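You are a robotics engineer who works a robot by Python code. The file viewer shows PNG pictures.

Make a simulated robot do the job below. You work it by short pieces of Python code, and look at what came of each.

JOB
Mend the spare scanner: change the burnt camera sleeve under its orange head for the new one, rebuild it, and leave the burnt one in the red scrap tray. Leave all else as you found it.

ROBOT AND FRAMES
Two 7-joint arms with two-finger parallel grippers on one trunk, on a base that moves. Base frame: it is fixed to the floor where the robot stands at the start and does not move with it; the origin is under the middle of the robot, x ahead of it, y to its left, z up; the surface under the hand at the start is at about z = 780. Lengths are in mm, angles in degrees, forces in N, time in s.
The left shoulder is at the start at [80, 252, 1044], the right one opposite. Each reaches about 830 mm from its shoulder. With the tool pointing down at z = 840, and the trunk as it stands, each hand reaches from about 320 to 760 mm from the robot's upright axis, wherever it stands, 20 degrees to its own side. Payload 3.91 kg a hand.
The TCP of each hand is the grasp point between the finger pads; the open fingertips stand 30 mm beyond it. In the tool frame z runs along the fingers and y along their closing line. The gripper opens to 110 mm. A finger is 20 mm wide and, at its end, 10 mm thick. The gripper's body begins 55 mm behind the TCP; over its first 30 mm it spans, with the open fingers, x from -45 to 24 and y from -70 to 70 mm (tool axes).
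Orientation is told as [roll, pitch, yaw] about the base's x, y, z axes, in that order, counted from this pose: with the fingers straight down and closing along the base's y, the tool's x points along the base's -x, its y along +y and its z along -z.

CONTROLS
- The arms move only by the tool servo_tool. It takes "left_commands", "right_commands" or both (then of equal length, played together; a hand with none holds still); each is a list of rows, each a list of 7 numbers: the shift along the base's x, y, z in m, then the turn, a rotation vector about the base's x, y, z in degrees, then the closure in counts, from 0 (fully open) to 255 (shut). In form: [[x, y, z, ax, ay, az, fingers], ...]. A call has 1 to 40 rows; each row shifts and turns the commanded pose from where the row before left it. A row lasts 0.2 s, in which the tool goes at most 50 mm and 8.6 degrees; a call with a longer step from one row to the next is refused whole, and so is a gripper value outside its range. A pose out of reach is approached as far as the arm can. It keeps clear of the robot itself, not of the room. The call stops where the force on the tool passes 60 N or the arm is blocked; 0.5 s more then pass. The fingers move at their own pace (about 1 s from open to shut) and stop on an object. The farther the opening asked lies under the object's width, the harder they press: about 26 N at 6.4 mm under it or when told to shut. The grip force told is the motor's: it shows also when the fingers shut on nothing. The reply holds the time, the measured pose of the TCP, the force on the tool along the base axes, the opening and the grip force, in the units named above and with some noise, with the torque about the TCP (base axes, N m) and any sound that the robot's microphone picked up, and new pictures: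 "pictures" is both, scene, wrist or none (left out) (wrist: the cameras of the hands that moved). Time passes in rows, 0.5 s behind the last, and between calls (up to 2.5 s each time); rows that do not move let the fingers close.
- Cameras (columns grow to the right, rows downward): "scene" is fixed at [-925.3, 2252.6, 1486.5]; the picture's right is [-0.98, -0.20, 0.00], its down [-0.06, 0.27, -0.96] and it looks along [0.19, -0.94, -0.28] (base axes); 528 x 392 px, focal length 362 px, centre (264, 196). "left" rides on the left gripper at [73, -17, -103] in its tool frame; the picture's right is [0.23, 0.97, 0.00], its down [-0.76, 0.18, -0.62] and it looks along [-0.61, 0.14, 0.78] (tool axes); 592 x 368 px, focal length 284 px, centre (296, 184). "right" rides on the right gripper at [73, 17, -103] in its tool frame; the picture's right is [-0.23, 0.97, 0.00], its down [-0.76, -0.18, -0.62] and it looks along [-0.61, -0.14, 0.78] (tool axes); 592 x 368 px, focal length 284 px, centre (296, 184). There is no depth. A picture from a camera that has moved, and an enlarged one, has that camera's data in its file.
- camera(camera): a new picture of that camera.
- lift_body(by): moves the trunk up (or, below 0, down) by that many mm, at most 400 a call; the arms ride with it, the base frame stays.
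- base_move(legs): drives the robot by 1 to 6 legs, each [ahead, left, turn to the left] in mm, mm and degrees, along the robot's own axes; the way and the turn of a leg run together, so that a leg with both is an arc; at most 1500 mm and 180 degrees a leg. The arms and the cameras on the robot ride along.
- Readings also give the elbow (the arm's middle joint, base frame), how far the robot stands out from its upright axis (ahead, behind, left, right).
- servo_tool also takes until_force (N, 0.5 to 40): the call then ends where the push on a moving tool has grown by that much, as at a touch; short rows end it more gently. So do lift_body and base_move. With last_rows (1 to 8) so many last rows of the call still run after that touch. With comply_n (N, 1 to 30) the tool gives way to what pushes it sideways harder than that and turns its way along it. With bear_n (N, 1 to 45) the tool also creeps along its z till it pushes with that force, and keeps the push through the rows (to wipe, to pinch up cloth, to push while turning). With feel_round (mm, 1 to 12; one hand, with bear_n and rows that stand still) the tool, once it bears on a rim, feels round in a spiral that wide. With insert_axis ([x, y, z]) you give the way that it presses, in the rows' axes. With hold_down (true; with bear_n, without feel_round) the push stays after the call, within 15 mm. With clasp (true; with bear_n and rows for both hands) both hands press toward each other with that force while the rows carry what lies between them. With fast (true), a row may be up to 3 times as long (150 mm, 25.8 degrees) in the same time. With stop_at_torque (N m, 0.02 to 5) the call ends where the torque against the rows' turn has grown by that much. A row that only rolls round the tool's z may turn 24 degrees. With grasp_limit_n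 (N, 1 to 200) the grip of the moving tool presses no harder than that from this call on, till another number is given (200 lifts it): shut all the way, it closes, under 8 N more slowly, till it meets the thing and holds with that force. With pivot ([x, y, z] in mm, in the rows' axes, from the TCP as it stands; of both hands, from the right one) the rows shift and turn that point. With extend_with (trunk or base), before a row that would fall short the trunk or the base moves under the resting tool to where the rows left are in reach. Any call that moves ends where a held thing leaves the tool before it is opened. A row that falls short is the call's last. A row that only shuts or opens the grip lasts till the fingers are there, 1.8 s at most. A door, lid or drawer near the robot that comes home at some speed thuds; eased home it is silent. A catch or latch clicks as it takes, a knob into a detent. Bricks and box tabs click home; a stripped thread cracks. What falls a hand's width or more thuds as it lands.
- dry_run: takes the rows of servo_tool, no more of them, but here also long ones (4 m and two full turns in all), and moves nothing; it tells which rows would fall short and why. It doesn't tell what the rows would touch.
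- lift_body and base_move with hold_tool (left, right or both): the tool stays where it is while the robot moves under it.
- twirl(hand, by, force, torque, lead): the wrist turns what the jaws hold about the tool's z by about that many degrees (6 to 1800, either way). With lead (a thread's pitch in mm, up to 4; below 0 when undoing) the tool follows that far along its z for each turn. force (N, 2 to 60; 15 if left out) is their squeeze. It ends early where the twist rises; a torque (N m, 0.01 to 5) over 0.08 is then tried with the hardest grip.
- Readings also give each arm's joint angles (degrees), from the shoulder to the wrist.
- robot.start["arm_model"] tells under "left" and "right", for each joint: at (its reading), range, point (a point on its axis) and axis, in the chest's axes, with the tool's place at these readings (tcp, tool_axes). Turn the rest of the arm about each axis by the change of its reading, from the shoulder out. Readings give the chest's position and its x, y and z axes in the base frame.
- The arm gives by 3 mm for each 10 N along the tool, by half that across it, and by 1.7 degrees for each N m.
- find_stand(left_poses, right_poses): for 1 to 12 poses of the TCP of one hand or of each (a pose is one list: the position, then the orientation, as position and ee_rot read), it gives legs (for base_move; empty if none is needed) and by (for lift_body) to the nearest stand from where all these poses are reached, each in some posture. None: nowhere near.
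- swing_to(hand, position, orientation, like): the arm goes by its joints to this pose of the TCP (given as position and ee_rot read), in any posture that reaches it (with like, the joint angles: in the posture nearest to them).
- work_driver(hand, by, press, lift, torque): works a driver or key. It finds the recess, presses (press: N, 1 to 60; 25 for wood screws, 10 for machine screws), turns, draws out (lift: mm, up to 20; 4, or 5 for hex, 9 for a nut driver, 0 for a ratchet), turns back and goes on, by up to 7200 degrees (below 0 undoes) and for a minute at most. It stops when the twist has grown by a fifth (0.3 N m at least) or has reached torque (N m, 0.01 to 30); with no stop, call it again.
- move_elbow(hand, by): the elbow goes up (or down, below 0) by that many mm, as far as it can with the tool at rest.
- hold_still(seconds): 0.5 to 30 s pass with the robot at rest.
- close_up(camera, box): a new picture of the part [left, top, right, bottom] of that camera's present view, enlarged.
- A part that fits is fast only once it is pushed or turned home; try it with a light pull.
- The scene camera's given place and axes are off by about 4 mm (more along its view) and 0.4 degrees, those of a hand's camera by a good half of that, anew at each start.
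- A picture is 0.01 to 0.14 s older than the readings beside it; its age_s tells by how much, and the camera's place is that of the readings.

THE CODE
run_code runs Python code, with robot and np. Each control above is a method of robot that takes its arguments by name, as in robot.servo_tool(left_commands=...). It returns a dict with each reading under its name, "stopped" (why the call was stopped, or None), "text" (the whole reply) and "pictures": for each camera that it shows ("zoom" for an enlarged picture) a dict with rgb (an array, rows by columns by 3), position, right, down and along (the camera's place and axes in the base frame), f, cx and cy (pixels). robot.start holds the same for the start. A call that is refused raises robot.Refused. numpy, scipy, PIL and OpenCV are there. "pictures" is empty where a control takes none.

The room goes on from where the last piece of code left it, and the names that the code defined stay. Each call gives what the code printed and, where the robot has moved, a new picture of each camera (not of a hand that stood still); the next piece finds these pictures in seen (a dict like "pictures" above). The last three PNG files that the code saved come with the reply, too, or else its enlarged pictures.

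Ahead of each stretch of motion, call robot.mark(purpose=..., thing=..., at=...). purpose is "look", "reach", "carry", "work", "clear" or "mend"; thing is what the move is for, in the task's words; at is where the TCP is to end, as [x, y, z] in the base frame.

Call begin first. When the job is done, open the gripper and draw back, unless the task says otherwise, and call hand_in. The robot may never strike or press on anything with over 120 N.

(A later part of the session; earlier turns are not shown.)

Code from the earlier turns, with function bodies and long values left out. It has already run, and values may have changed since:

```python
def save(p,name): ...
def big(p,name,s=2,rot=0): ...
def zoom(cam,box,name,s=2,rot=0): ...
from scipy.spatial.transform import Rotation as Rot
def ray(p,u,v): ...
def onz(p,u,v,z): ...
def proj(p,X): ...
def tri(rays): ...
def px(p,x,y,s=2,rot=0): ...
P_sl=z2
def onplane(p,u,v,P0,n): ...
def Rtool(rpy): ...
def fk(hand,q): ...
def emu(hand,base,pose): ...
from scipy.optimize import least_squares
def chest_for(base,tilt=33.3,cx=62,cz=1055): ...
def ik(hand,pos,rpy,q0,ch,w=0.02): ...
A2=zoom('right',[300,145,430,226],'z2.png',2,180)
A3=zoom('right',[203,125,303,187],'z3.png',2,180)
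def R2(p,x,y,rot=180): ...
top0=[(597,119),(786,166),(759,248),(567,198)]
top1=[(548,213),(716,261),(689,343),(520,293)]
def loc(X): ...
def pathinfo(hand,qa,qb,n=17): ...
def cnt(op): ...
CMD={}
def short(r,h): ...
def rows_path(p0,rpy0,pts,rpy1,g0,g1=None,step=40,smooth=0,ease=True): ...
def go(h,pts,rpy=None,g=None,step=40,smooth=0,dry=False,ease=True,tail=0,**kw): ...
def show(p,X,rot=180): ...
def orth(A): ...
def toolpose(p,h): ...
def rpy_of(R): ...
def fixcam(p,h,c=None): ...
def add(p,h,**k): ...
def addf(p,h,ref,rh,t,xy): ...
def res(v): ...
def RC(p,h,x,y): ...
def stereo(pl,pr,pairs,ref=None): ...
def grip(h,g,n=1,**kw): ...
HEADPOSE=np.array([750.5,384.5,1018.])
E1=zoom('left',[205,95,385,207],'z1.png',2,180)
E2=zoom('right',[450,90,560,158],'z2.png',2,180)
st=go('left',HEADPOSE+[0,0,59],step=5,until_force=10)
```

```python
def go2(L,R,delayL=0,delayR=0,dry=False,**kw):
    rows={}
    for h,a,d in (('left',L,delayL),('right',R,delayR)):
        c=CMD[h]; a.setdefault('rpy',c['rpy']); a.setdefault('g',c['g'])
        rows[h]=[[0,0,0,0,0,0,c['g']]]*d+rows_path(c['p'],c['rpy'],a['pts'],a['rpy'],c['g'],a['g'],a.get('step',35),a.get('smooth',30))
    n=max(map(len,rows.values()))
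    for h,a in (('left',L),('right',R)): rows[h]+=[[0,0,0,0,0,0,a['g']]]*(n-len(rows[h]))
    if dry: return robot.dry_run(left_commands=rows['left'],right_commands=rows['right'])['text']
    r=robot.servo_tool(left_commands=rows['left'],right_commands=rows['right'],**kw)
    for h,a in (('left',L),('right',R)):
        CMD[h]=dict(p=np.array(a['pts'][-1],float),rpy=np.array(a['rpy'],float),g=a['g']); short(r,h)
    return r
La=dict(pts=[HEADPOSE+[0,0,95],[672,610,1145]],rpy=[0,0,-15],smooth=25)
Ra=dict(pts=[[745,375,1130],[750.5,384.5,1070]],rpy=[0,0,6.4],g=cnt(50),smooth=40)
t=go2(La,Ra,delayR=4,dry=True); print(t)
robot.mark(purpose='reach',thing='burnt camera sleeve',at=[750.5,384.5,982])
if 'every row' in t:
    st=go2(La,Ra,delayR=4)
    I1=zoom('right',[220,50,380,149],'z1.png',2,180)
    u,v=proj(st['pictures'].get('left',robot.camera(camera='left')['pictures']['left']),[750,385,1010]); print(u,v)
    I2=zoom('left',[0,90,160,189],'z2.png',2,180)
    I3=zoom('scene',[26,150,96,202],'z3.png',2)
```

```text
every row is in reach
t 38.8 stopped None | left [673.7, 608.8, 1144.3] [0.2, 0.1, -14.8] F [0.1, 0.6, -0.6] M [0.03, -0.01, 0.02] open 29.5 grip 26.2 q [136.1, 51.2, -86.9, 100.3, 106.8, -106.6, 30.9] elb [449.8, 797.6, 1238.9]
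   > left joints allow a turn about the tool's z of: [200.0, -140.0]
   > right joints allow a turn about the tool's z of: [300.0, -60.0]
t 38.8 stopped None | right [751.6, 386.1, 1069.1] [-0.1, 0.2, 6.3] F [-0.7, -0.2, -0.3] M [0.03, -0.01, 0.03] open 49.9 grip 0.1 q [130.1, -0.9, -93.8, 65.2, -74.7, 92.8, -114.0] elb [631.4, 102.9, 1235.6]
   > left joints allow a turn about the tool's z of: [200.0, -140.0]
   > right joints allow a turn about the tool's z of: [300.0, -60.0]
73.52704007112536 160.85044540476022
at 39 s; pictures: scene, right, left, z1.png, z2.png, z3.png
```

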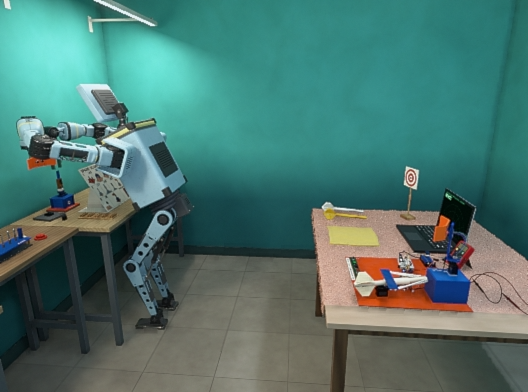

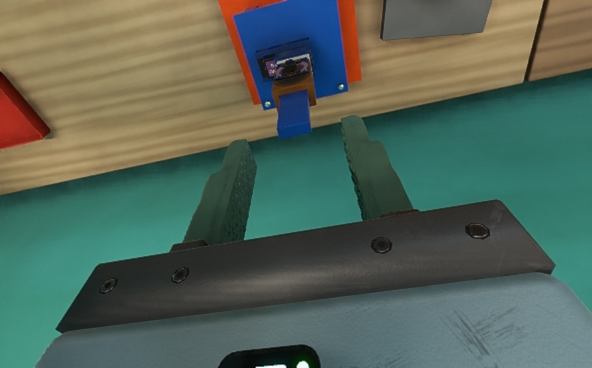

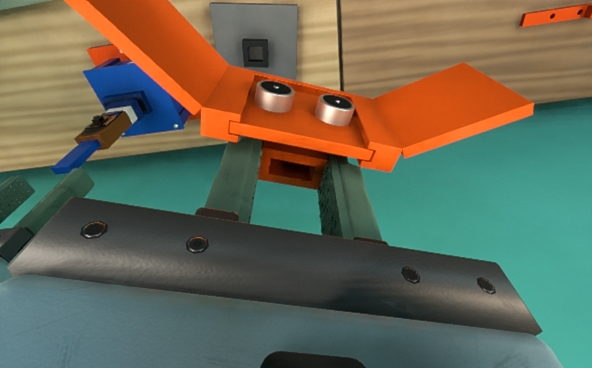

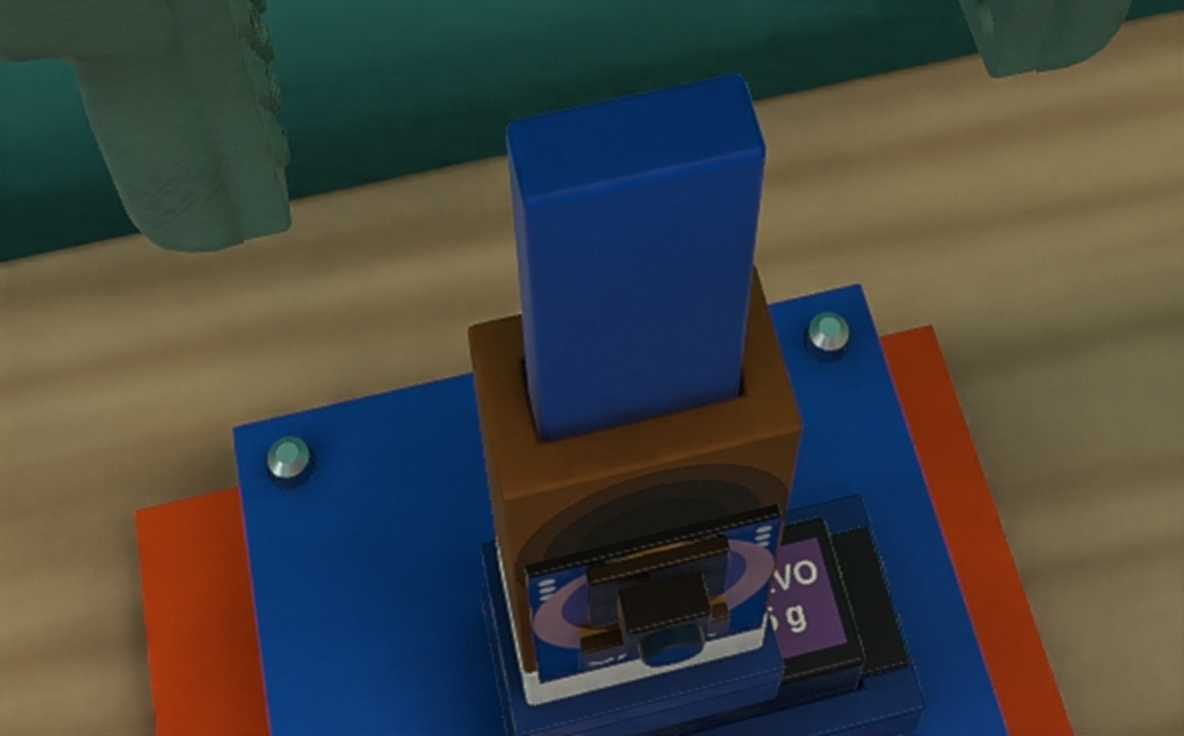

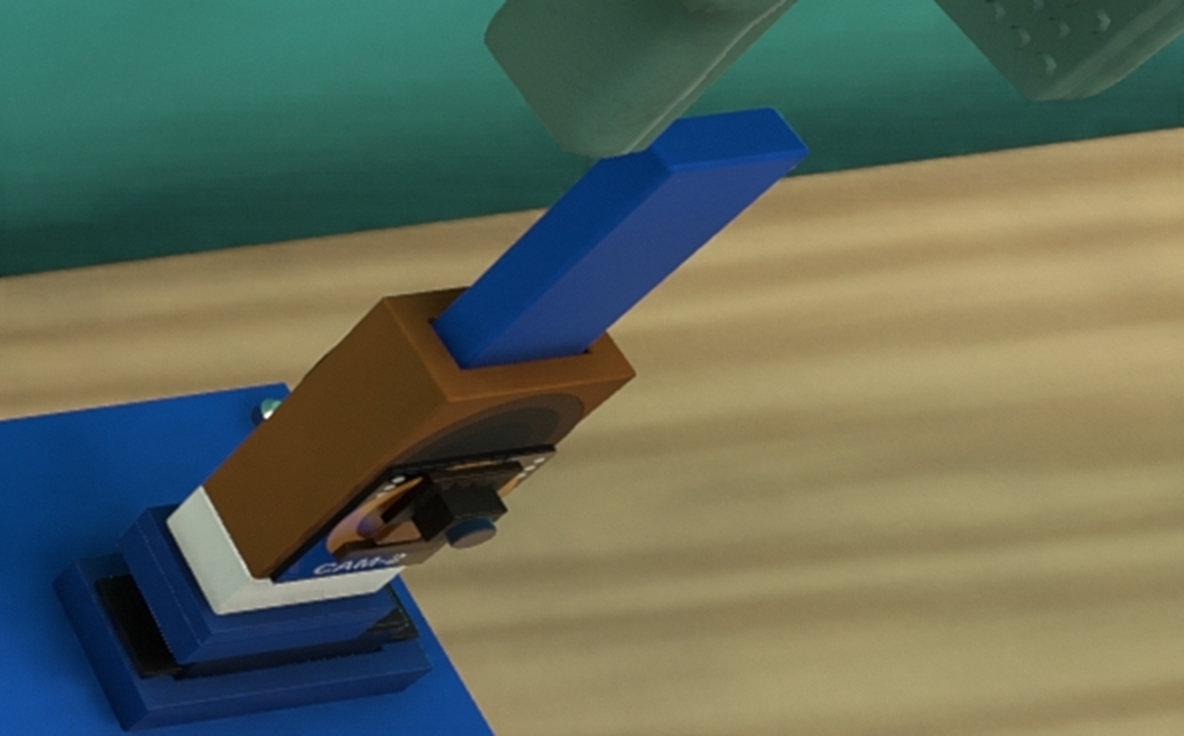

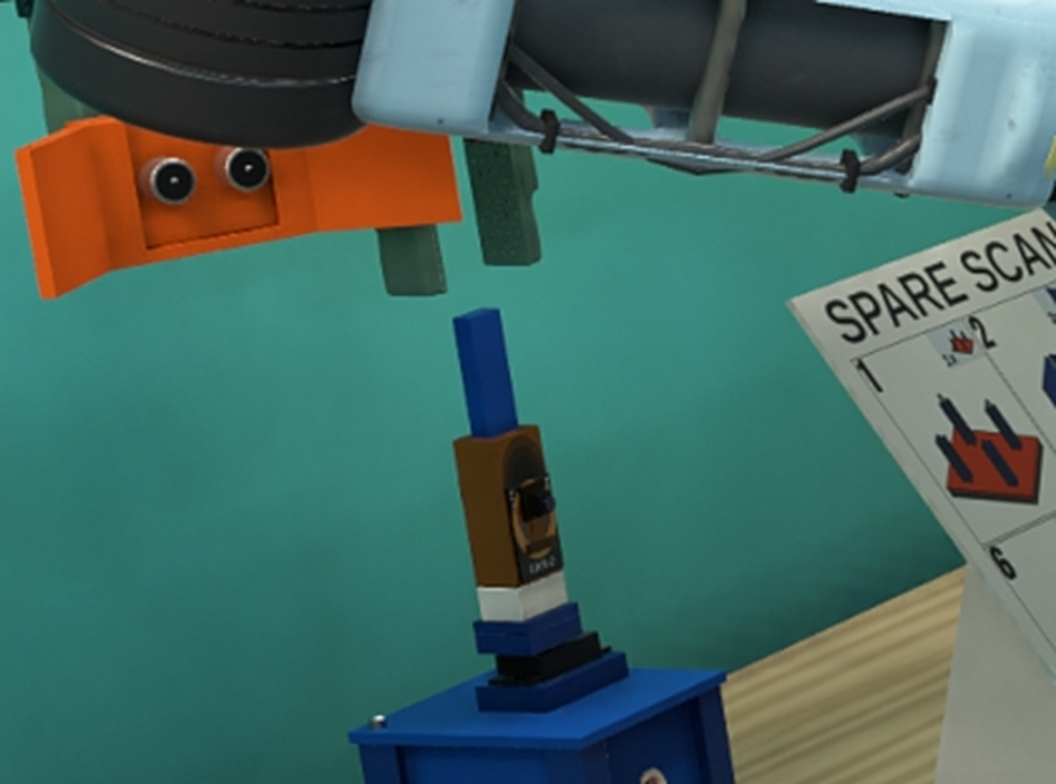

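```python
tp=toolpose(I1,'right'); print(tp[0],rpy_of(tp[1]))
o=stereo(I2,I1,dict(mFL=((668,170),(527,204)),mFR=((808,151),(766,152)),mBR=((773,107),(742,73)),sFL=((450,402),(504,497)),sFR=((635,375),(802,426)),sBL=((386,297),(468,326)),wFL=((217,614),(526,706)),fRfront=((1031,100),(992,79)),fLfront=((655,146),(290,231)),lidBL=((286,383),(233,428))),tp)
```

```text
[ 750.76  386.29 1069.6 ] [-0.13  0.11  6.3 ]
mFL [ 745.01  394.16 1024.84] [  -5.45   13.86 1024.84] [0.01, 0.01] [ 4.76  8.55 44.75]
mFR [ 747.17  374.89 1025.  ] [  -5.5    -5.53 1025.  ] [0.07, 0.07] [  4.74 -10.84  44.63]
mBR [ 754.2   375.69 1025.22] [   1.58   -5.52 1025.22] [0.04, 0.04] [ -2.34 -10.81  44.4 ]
sFL [738.85 398.68 975.74] [-11.06  19.05 975.74] [0.31, 0.31] [10.29 13.83 93.85]
sFR [742.46 369.45 975.25] [-10.78 -10.4  975.25] [0.19, 0.19] [  9.91 -15.62  94.4 ]
sBL [755.93 400.8  976.55] [  6.15  19.23 976.55] [0.19, 0.19] [-6.91 14.07 93.  ]
wFL [738.2  399.43 901.97] [-11.62  19.87 901.97] [0.41, 0.41] [ 10.71  14.82 167.62]
fRfront [ 743.59  359.48 1039.98] [ -10.79  -20.43 1039.98] [0.16, 0.16] [ 10.01 -25.79  29.7 ]
fLfront [ 736.85  410.72 1042.04] [ -11.69   31.24 1042.04] [0.23, 0.23] [11.09 25.87 27.52]
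lidBL [744.17 423.03 979.14] [ -3.03  42.65 979.14] [3.27, 3.27] [ 2.35 37.45 90.37]
at 39 s; pictures: none, as the robot has not moved
```

```python
SLV=np.array([749.3,383.5,982.])
robot.mark(purpose='reach',thing='burnt camera sleeve',at=list(SLV))
st=go('right',SLV,step=18)
J1=zoom('right',[205,90,385,202],'z1.png',2,180)
J2=zoom('left',[0,90,160,189],'z2.png',2,180)
J3=zoom('scene',[26,150,96,202],'z3.png',2)
tp=toolpose(J1,'right'); print(tp[0],rpy_of(tp[1]))
```

```text
t 40.7 stopped None | right [748.5, 384.4, 980.6] [0.0, 0.2, 6.2] F [-0.1, -0.4, 0.0] M [0.01, 0.01, 0.0] open 49.9 grip 0.0 q [123.3, 0.2, -99.3, 69.9, -79.1, 84.4, -111.5] elb [637.5, 100.1, 1194.8]
   > right joints allow a turn about the tool's z of: [290.0, -60.0]
[748.48 385.38 979.52] [-0.15  0.1   6.23]
at 41 s; pictures: scene, right, z1.png, z2.png, z3.png
```

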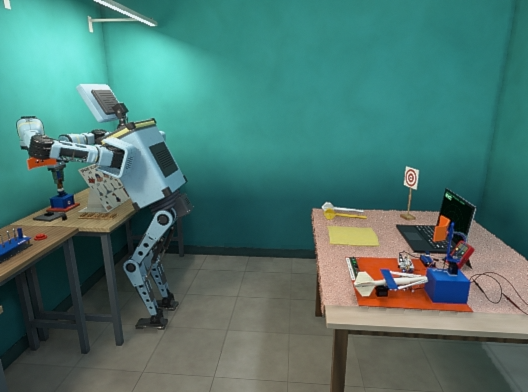

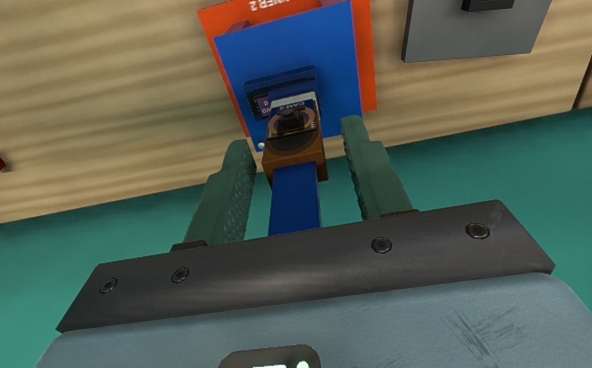

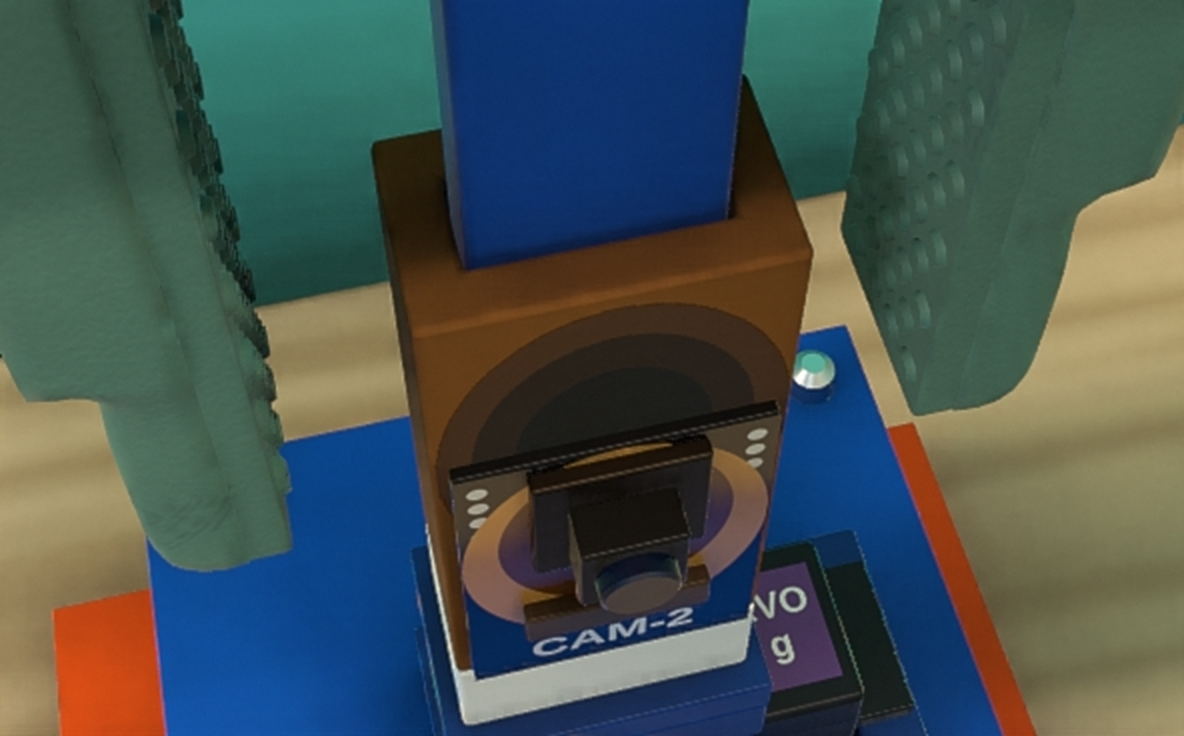

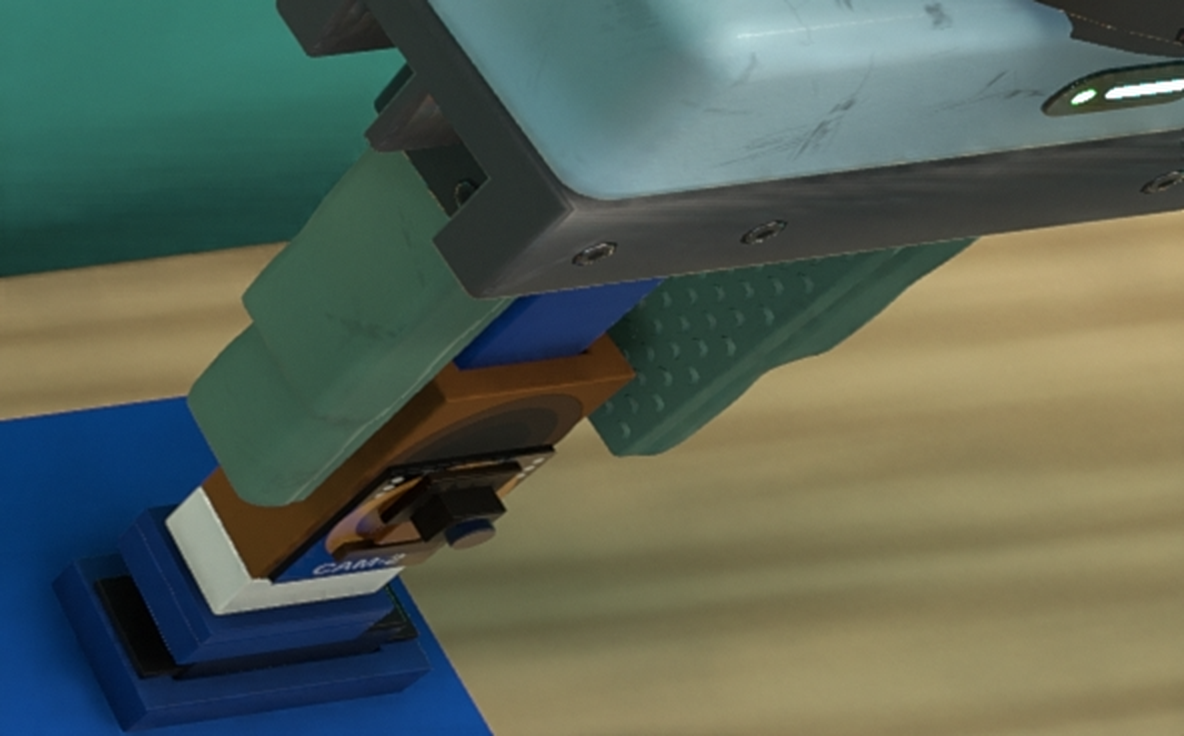

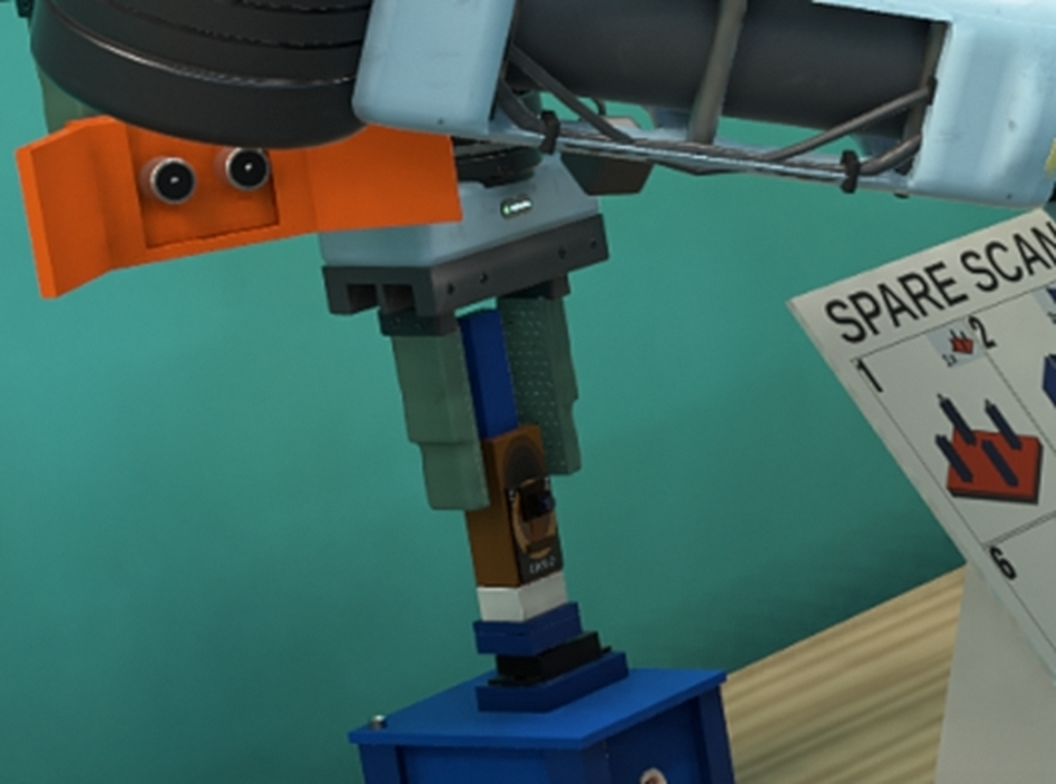

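```python
o=stereo(J2,J1,dict(sFL=((450,402),(415,333)),sFR=((635,375),(812,254)),wFL=((217,614),(466,725)),fRfront=((613,455),(913,415))),tp)
grip('right',255,3)
K0=zoom('right',[205,90,385,202],'z1.png',2,180)
K0l=zoom('left',[0,90,160,189],'z0.png',2,180)
robot.mark(purpose='work',thing='burnt camera sleeve',at=list(SLV+[0,0,118]))
st=go('right',SLV+[0,0,118],step=5,until_force=10,tail=2)
K1=zoom('right',[205,70,385,182],'z1.png',2,180)
K2=zoom('left',[0,120,130,201],'z2.png',2,180)
K3=zoom('scene',[26,150,96,202],'z3.png',2)
tp=toolpose(K1,'right'); print(tp[0],rpy_of(tp[1]))
```

```text
sFL [738.63 398.14 975.13] [-11.34  18.54 975.13] [0.13, 0.13] [ 8.4  13.76  4.37]
sFR [741.97 369.35 975.09] [-11.28 -10.44 975.09] [0.29, 0.29] [  8.2  -15.22   4.48]
wFL [738.25 398.51 900.76] [-11.68  18.96 900.76] [0.04, 0.04] [ 8.62 14.37 78.74]
fRfront [740.72 359.02 951.68] [-13.69 -20.56 951.68] [0.32, 0.32] [ 10.52 -25.29  27.92]
t 41.8 stopped None | right [750.3, 384.9, 980.6] [0.0, 0.2, 6.2] F [-0.8, -0.3, 0.2] M [0.01, -0.02, -0.01] open 28.8 grip 26.2 q [123.4, 0.2, -99.2, 69.9, -79.1, 84.4, -111.5] elb [643.1, 96.6, 1196.7]
   > left_mean force: [-0.1, -0.11, -0.44]
   > right_mean force: [0.29, -0.38, 0.11]
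   > right joints allow a turn about the tool's z of: [290.0, -60.0]
t 47.6 stopped None | right [749.6, 386.4, 1098.7] [0.0, 0.2, 6.2] F [0.1, 0.2, -0.4] M [0.0, -0.04, 0.01] open 28.8 grip 26.1 q [132.6, -1.5, -92.3, 63.3, -73.2, 95.5, -114.7] elb [626.0, 106.3, 1256.2]
   > left_mean force: [-0.28, -0.4, -0.87]
   > right_mean force: [0.36, 0.04, 0.05]
   > right joints allow a turn about the tool's z of: [300.0, -50.0]
[ 750.56  386.17 1098.72] [-0.18  0.11  6.19]
at 48 s; pictures: scene, right, z1.png, z2.png, z3.png
```

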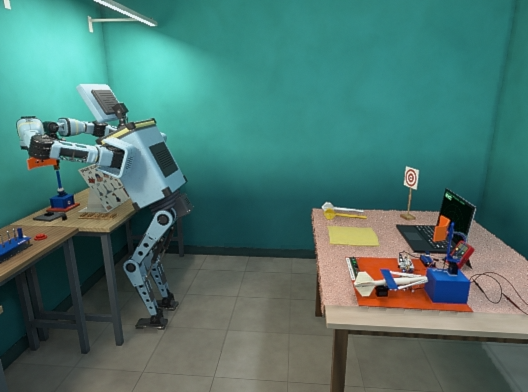

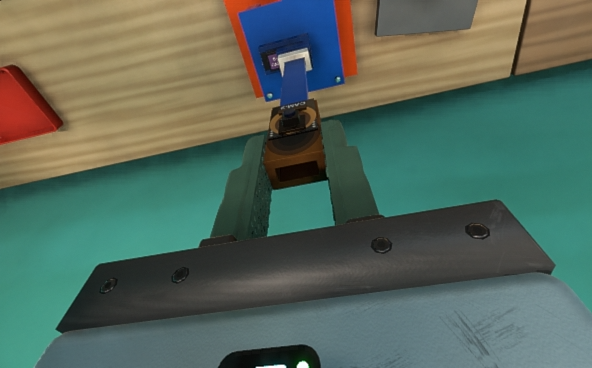

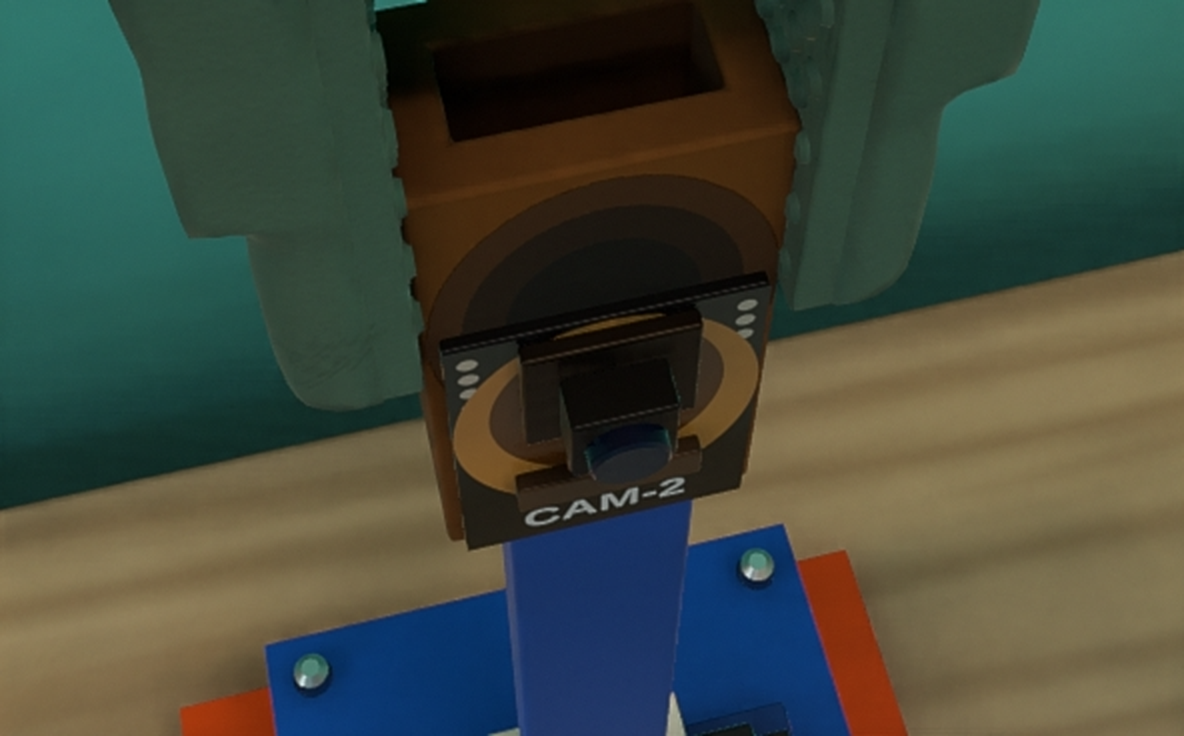

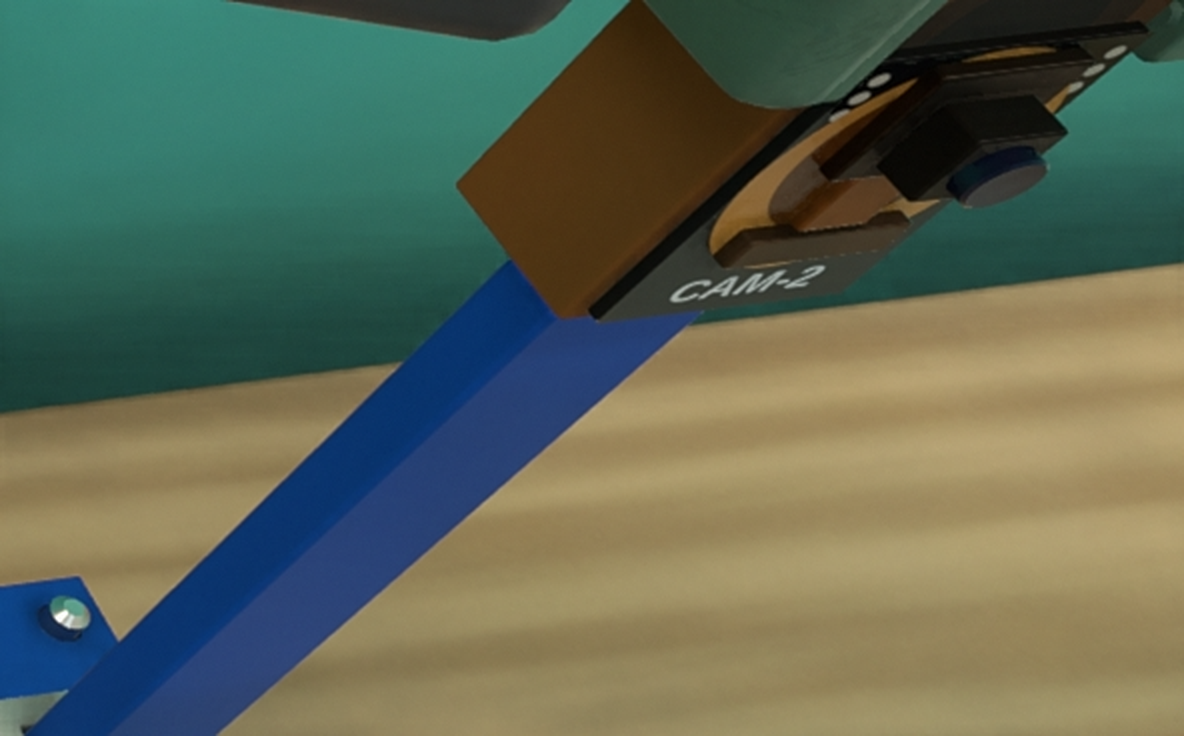

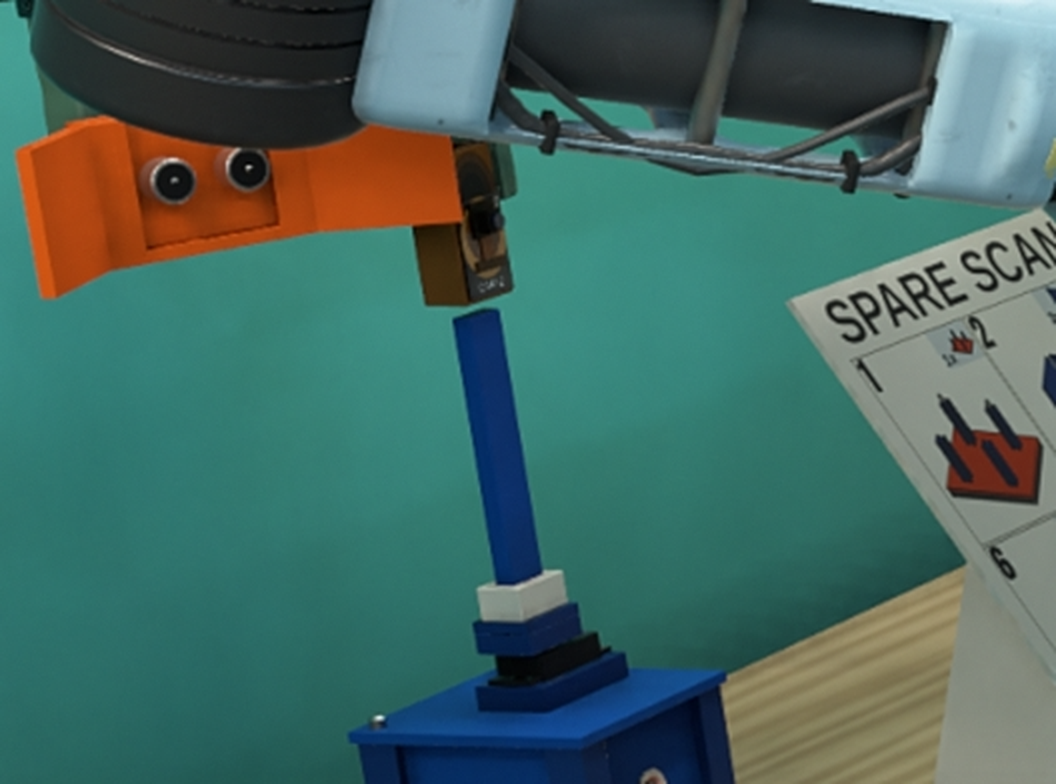

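```python
K4=zoom('right',[205,90,385,202],'z0.png',2,180)
A2c=fixcam(A2,'right')
tr=np.array([onz(A2c,*px(A2,x,y,2,180),805) for x,y in [(277,192),(750,77),(838,338),(327,478)]]); print(tr,tr.mean(0))
TRAY=np.array([787,-66,863.])
path=[SLV+[0,0,140],[775,120,1110],[787,-66,1075],TRAY]
t=go('right',path,smooth=50,dry=True); print(t)
robot.mark(purpose='carry',thing='burnt camera sleeve',at=[787,-66,849])
if 'every row' in t:
    go('right',[SLV+[0,0,150],[775,120,1115],[787,-66,1080],TRAY],smooth=50,step=36)
    st=go('right',TRAY-[0,0,22],step=2,until_force=3,ease=False)
    T1=zoom('right',[150,40,450,226],'z1.png',2,180)
```

```text
[[ 831.12   -1.71  805.  ]
 [ 844.58 -128.67  805.  ]
 [ 747.22 -139.36  805.  ]
 [ 732.47  -12.73  805.  ]] [788.85 -70.62 805.  ]
every row is in reach
t 52.2 stopped None | right [787.8, -63.8, 862.4] [0.0, 0.2, 6.2] F [0.4, -0.8, -1.0] M [0.02, 0.0, 0.02] open 28.8 grip 25.7 q [113.0, 60.0, -104.4, 90.7, -91.4, 73.8, -148.9] elb [534.7, -215.8, 1142.4]
   > right joints allow a turn about the tool's z of: [320.0, -20.0]
t 54.1 stopped stopped in row 7 (right hand): the force on the tool changed by as much as was asked; the commanded pose now lies on the row's line, as far along as the tool got | right [787.8, -65.7, 851.5] [0.0, 0.2, 6.2] F [-0.5, 0.4, -0.6] M [0.04, 0.01, 0.0] open 28.8 grip 26.1 q [111.8, 59.9, -104.5, 90.2, -91.9, 72.7, -149.1] elb [533.6, -219.0, 1134.3]
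   > right joints allow a turn about the tool's z of: [320.0, -20.0]
   > stopped in row 7 (right hand): the force on the tool changed by as much as was asked; the commanded pose now lies on the row's line, as far along as the tool got
at 54 s; pictures: scene, right, z0.png, z1.png
```

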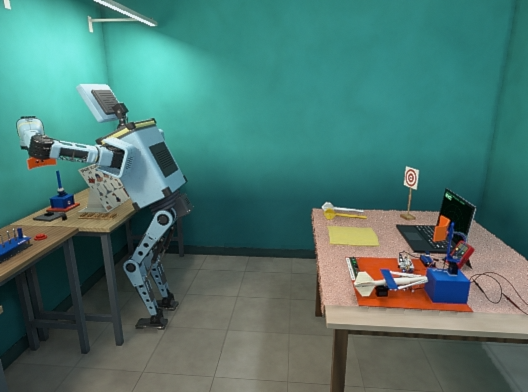

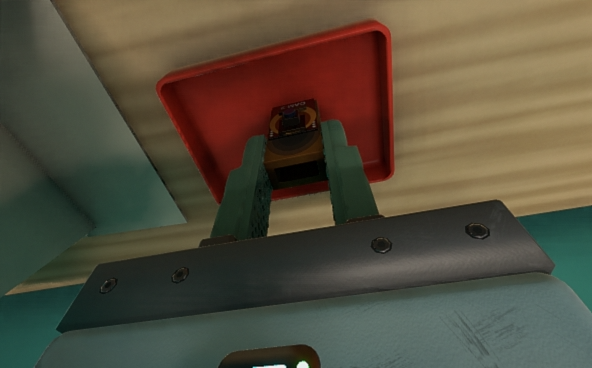

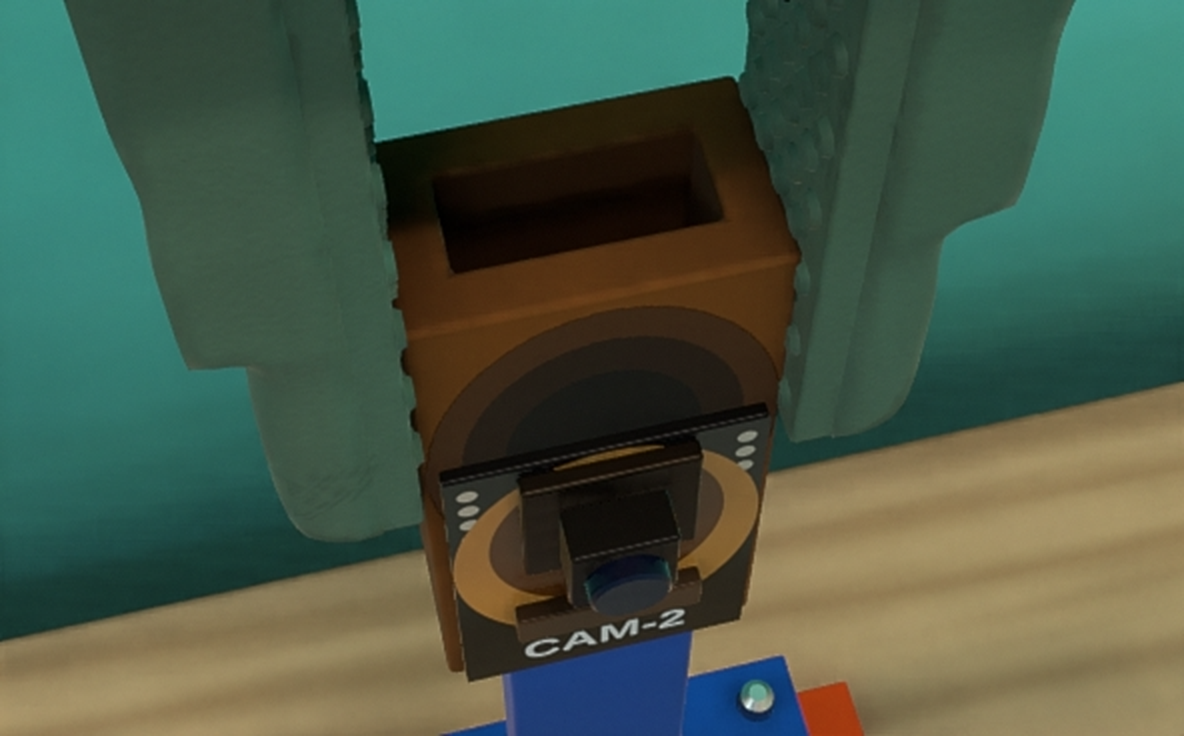

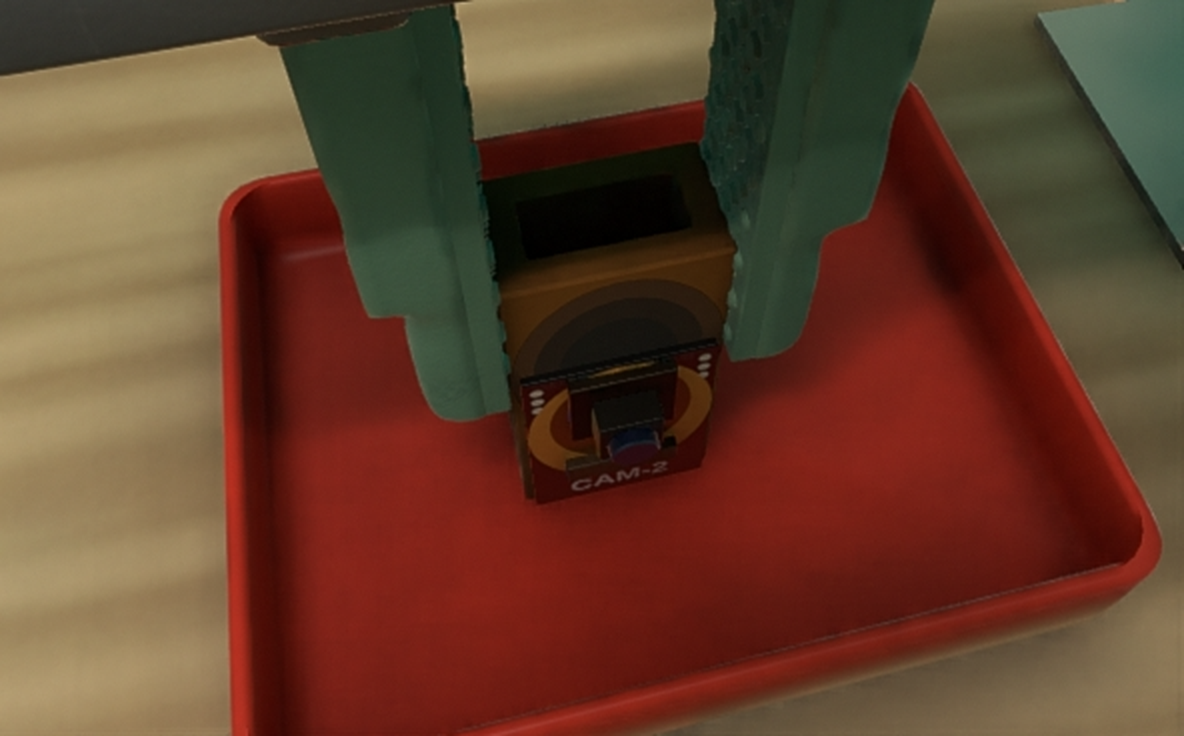

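```python
c0=np.array([onz(fixcam(P_sl,'right'),*px(P_sl,*a,2,180),840) for a in top0]); c1=np.array([onz(fixcam(A3,'right'),*px(A3,*a,2,180),840) for a in top1])
print(c0.mean(0),c1.mean(0))
for c_ in (c0,c1):
    d=(c_[0]-c_[1])+(c_[3]-c_[2]); print(np.degrees(np.arctan2(-d[0],d[1])))
NEW=(c0.mean(0)+c1.mean(0))/2
CMD['right']['p']=np.array([787,-66,852.])
path=[[787,-66,935],[690,-135,945],[NEW[0],NEW[1],930],[NEW[0],NEW[1],888]]
t=go('right',path,rpy=[0,0,-33],smooth=40,dry=True); print(t)
robot.mark(purpose='clear',thing='burnt camera sleeve',at=[787,-66,935])
grip('right',cnt(50))
T2=zoom('right',[150,40,450,226],'z0.png',2,180)
if 'every row' in t:
    robot.mark(purpose='reach',thing='new camera sleeve',at=[NEW[0],NEW[1],846])
    st=go('right',path,rpy=[0,0,-33],smooth=40,step=33)
    N1=zoom('right',[215,70,375,169],'z1.png',2,180)
    tp=toolpose(N1,'right'); print(tp[0],rpy_of(tp[1]))
```

```text
[ 615.39 -300.96  840.  ] [ 613.72 -299.52  840.  ]
-32.95149135477162
-33.252530895461646
every row is in reach
t 54.6 stopped None | right [787.8, -65.8, 851.4] [0.0, 0.2, 6.2] F [0.2, 0.2, 1.3] M [-0.02, 0.0, -0.02] open 49.8 grip 0.0 q [111.8, 59.9, -104.5, 90.2, -91.9, 72.7, -149.1] elb [533.6, -219.0, 1134.3]
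   > left_mean force: [0.17, 0.13, -0.27]
   > right_mean force: [-0.13, -0.12, -0.15]
   > right joints allow a turn about the tool's z of: [320.0, -20.0]
t 58.1 stopped None | right [613.5, -299.4, 887.1] [-0.2, 0.1, -33.0] F [-0.2, 0.7, -0.5] M [0.01, -0.04, -0.02] open 49.8 grip 0.1 q [117.7, 101.8, -105.1, 101.4, -93.2, 77.8, -140.7] elb [313.0, -302.5, 1145.7]
   > right joints allow a turn about the tool's z of: [310.0, -30.0]
[ 613.69 -299.34  885.54] [ -0.24  -0.06 -33.  ]
at 58 s; pictures: scene, right, z0.png, z1.png
```

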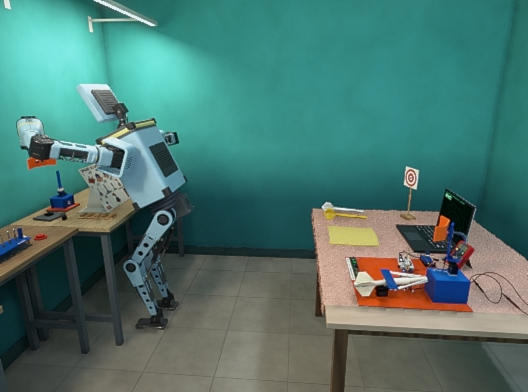

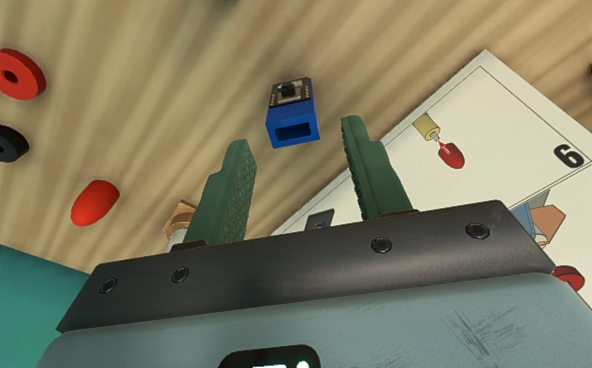

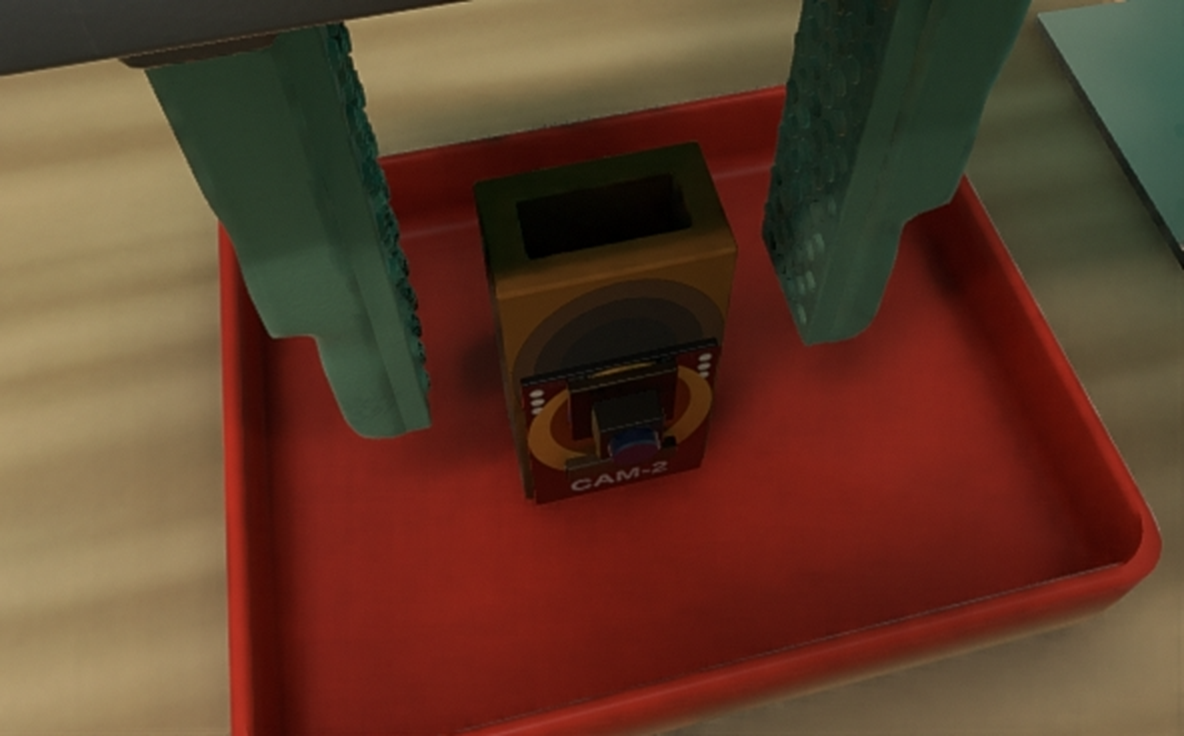

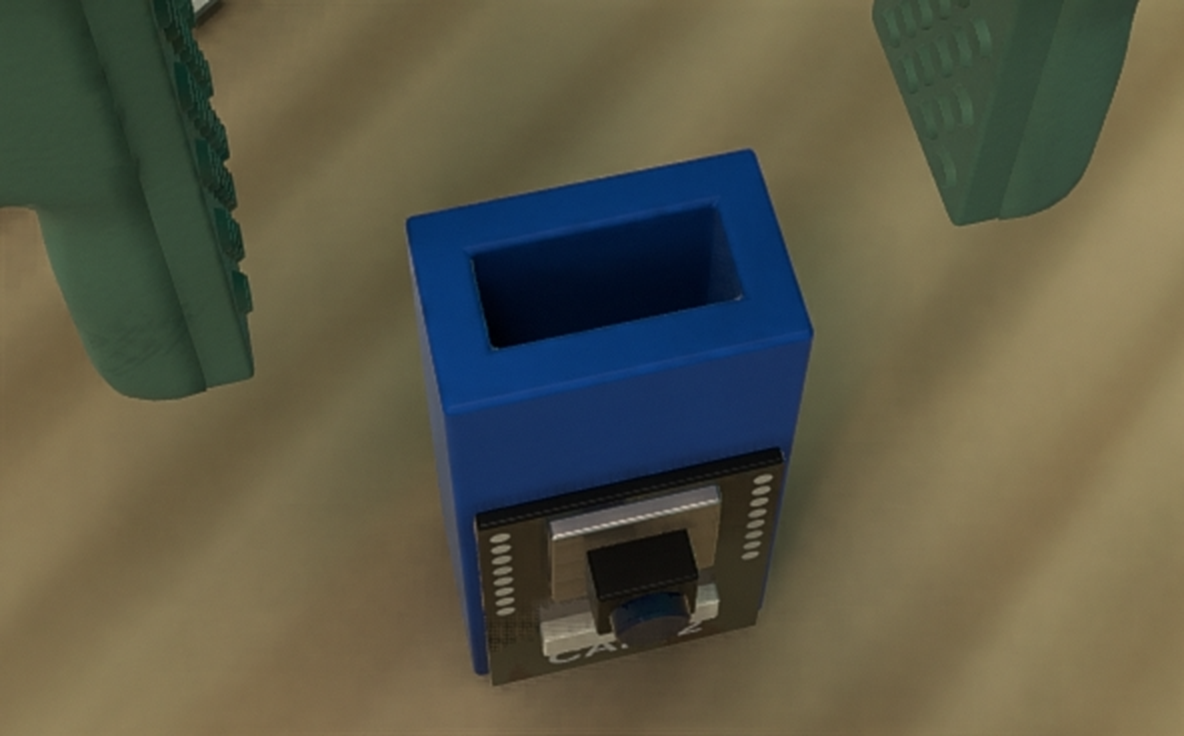

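```python
def fit_sleeve(p,h,pts,W=29.3,D=17.3,H=60):
    q=fixcam(p,h); t,R=toolpose(p,h)
    mdl=dict(FL=(D/2,W/2,0),FR=(D/2,-W/2,0),BL=(-D/2,W/2,0),BR=(-D/2,-W/2,0),bFL=(D/2,W/2,H),hFL=(4.5,10.5,0),hFR=(4.5,-10.5,0),
             pFL=(D/2+1.6,13.5,H),pFR=(D/2+1.6,-13.5,H))
    def f(v):
        Rz=Rot.from_euler('z',v[3],degrees=True).as_matrix()
        return np.concatenate([proj(q,t+R@(v[:3]+Rz@np.array(mdl[n])))-px(p,*xy,2,180) for n,xy in pts.items()])
    s=least_squares(f,[0,0,20,0]); return s.x,s.fun.round(1)
print(fit_sleeve(N1,'right',dict(FL=(446,413),FR=(814,334),BL=(406,217),BR=(752,148),bFL=(475,676),pFL=(493,686),pFR=(757,624))))
print(fit_sleeve(K4,'right',dict(FL=(407,335),FR=(802,256),BR=(734,76),bFL=(450,672),pFL=(469,682),pFR=(741,619))))
print(fit_sleeve(T2,'right',dict(FL=(498,295),FR=(738,249),BL=(473,183),BR=(698,141),bFL=(526,499),pFL=(538,504),pFR=(701,467))))
print(fit_sleeve(J1,'right',dict(FL=(415,333),FR=(812,254),BL=(371,143),bFL=(457,670),pFL=(476,679),pFR=(748,617))))
```

```text
(array([ 1.14, -1.57, 43.11,  0.29]), array([ 1.4, -0.4,  0.3, -0. ,  0.9, -0.6, -0.5,  0.1, -1.7,  1.6, -0.1, -0.2, -0.9, -0.1]))
(array([-0.68,  0.07,  5.44, -0.3 ]), array([ 2.2, -1.2,  0.1,  0.4, -0.3, -0.1, -2. ,  1.3, -0.1, -0.2, -0.7,  0.1]))
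(array([-0.62,  0.14,  5.07,  0.01]), array([ 0.6, -0.9,  0.2,  0.2, -0.3,  0.4,  0.1,  0.2, -1. ,  1. ,  0.4, -0.5, -0.4, -0.2]))
(array([-0.58, -0.6 ,  5.13, -0.11]), array([ 1.8, -0.5,  0.3,  0.5, -0.3, -0.3, -1.8,  1.4,  0.1, -0.7, -0.7, -0.3]))
at 58 s; pictures: none, as the robot has not moved
```

```python
d=tp[1]@np.array([1.8,-1.67,38.0]); print(d)
NEWP=CMD['right']['p']+d
robot.mark(purpose='reach',thing='new camera sleeve',at=list(NEWP))
go('right',NEWP,step=16)
st=grip('right',255,2)
N2=zoom('right',[205,90,385,202],'z1.png',2,180)
```

```text
[ -2.48  -0.58 -37.99]
t 59.4 stopped None | right [610.8, -300.7, 849.7] [-0.2, 0.1, -33.0] F [0.1, 0.1, -0.9] M [-0.02, 0.01, 0.04] open 49.8 grip 0.0 q [114.1, 100.0, -108.9, 99.4, -93.4, 70.4, -140.8] elb [320.9, -300.9, 1141.6]
   > right joints allow a turn about the tool's z of: [310.0, -30.0]
t 60.4 stopped None | right [611.5, -300.7, 850.3] [-0.2, 0.0, -33.0] F [-0.2, 0.5, 0.0] M [-0.03, 0.03, 0.0] open 28.9 grip 26.3 q [114.1, 100.1, -108.8, 99.4, -93.4, 70.4, -140.8] elb [320.9, -300.9, 1141.6]
   > left_mean force: [0.02, 0.02, -0.36]
   > right_mean force: [-0.17, 0.0, -0.09]
   > right joints allow a turn about the tool's z of: [310.0, -30.0]
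at 60 s; pictures: scene, right, z1.png
```

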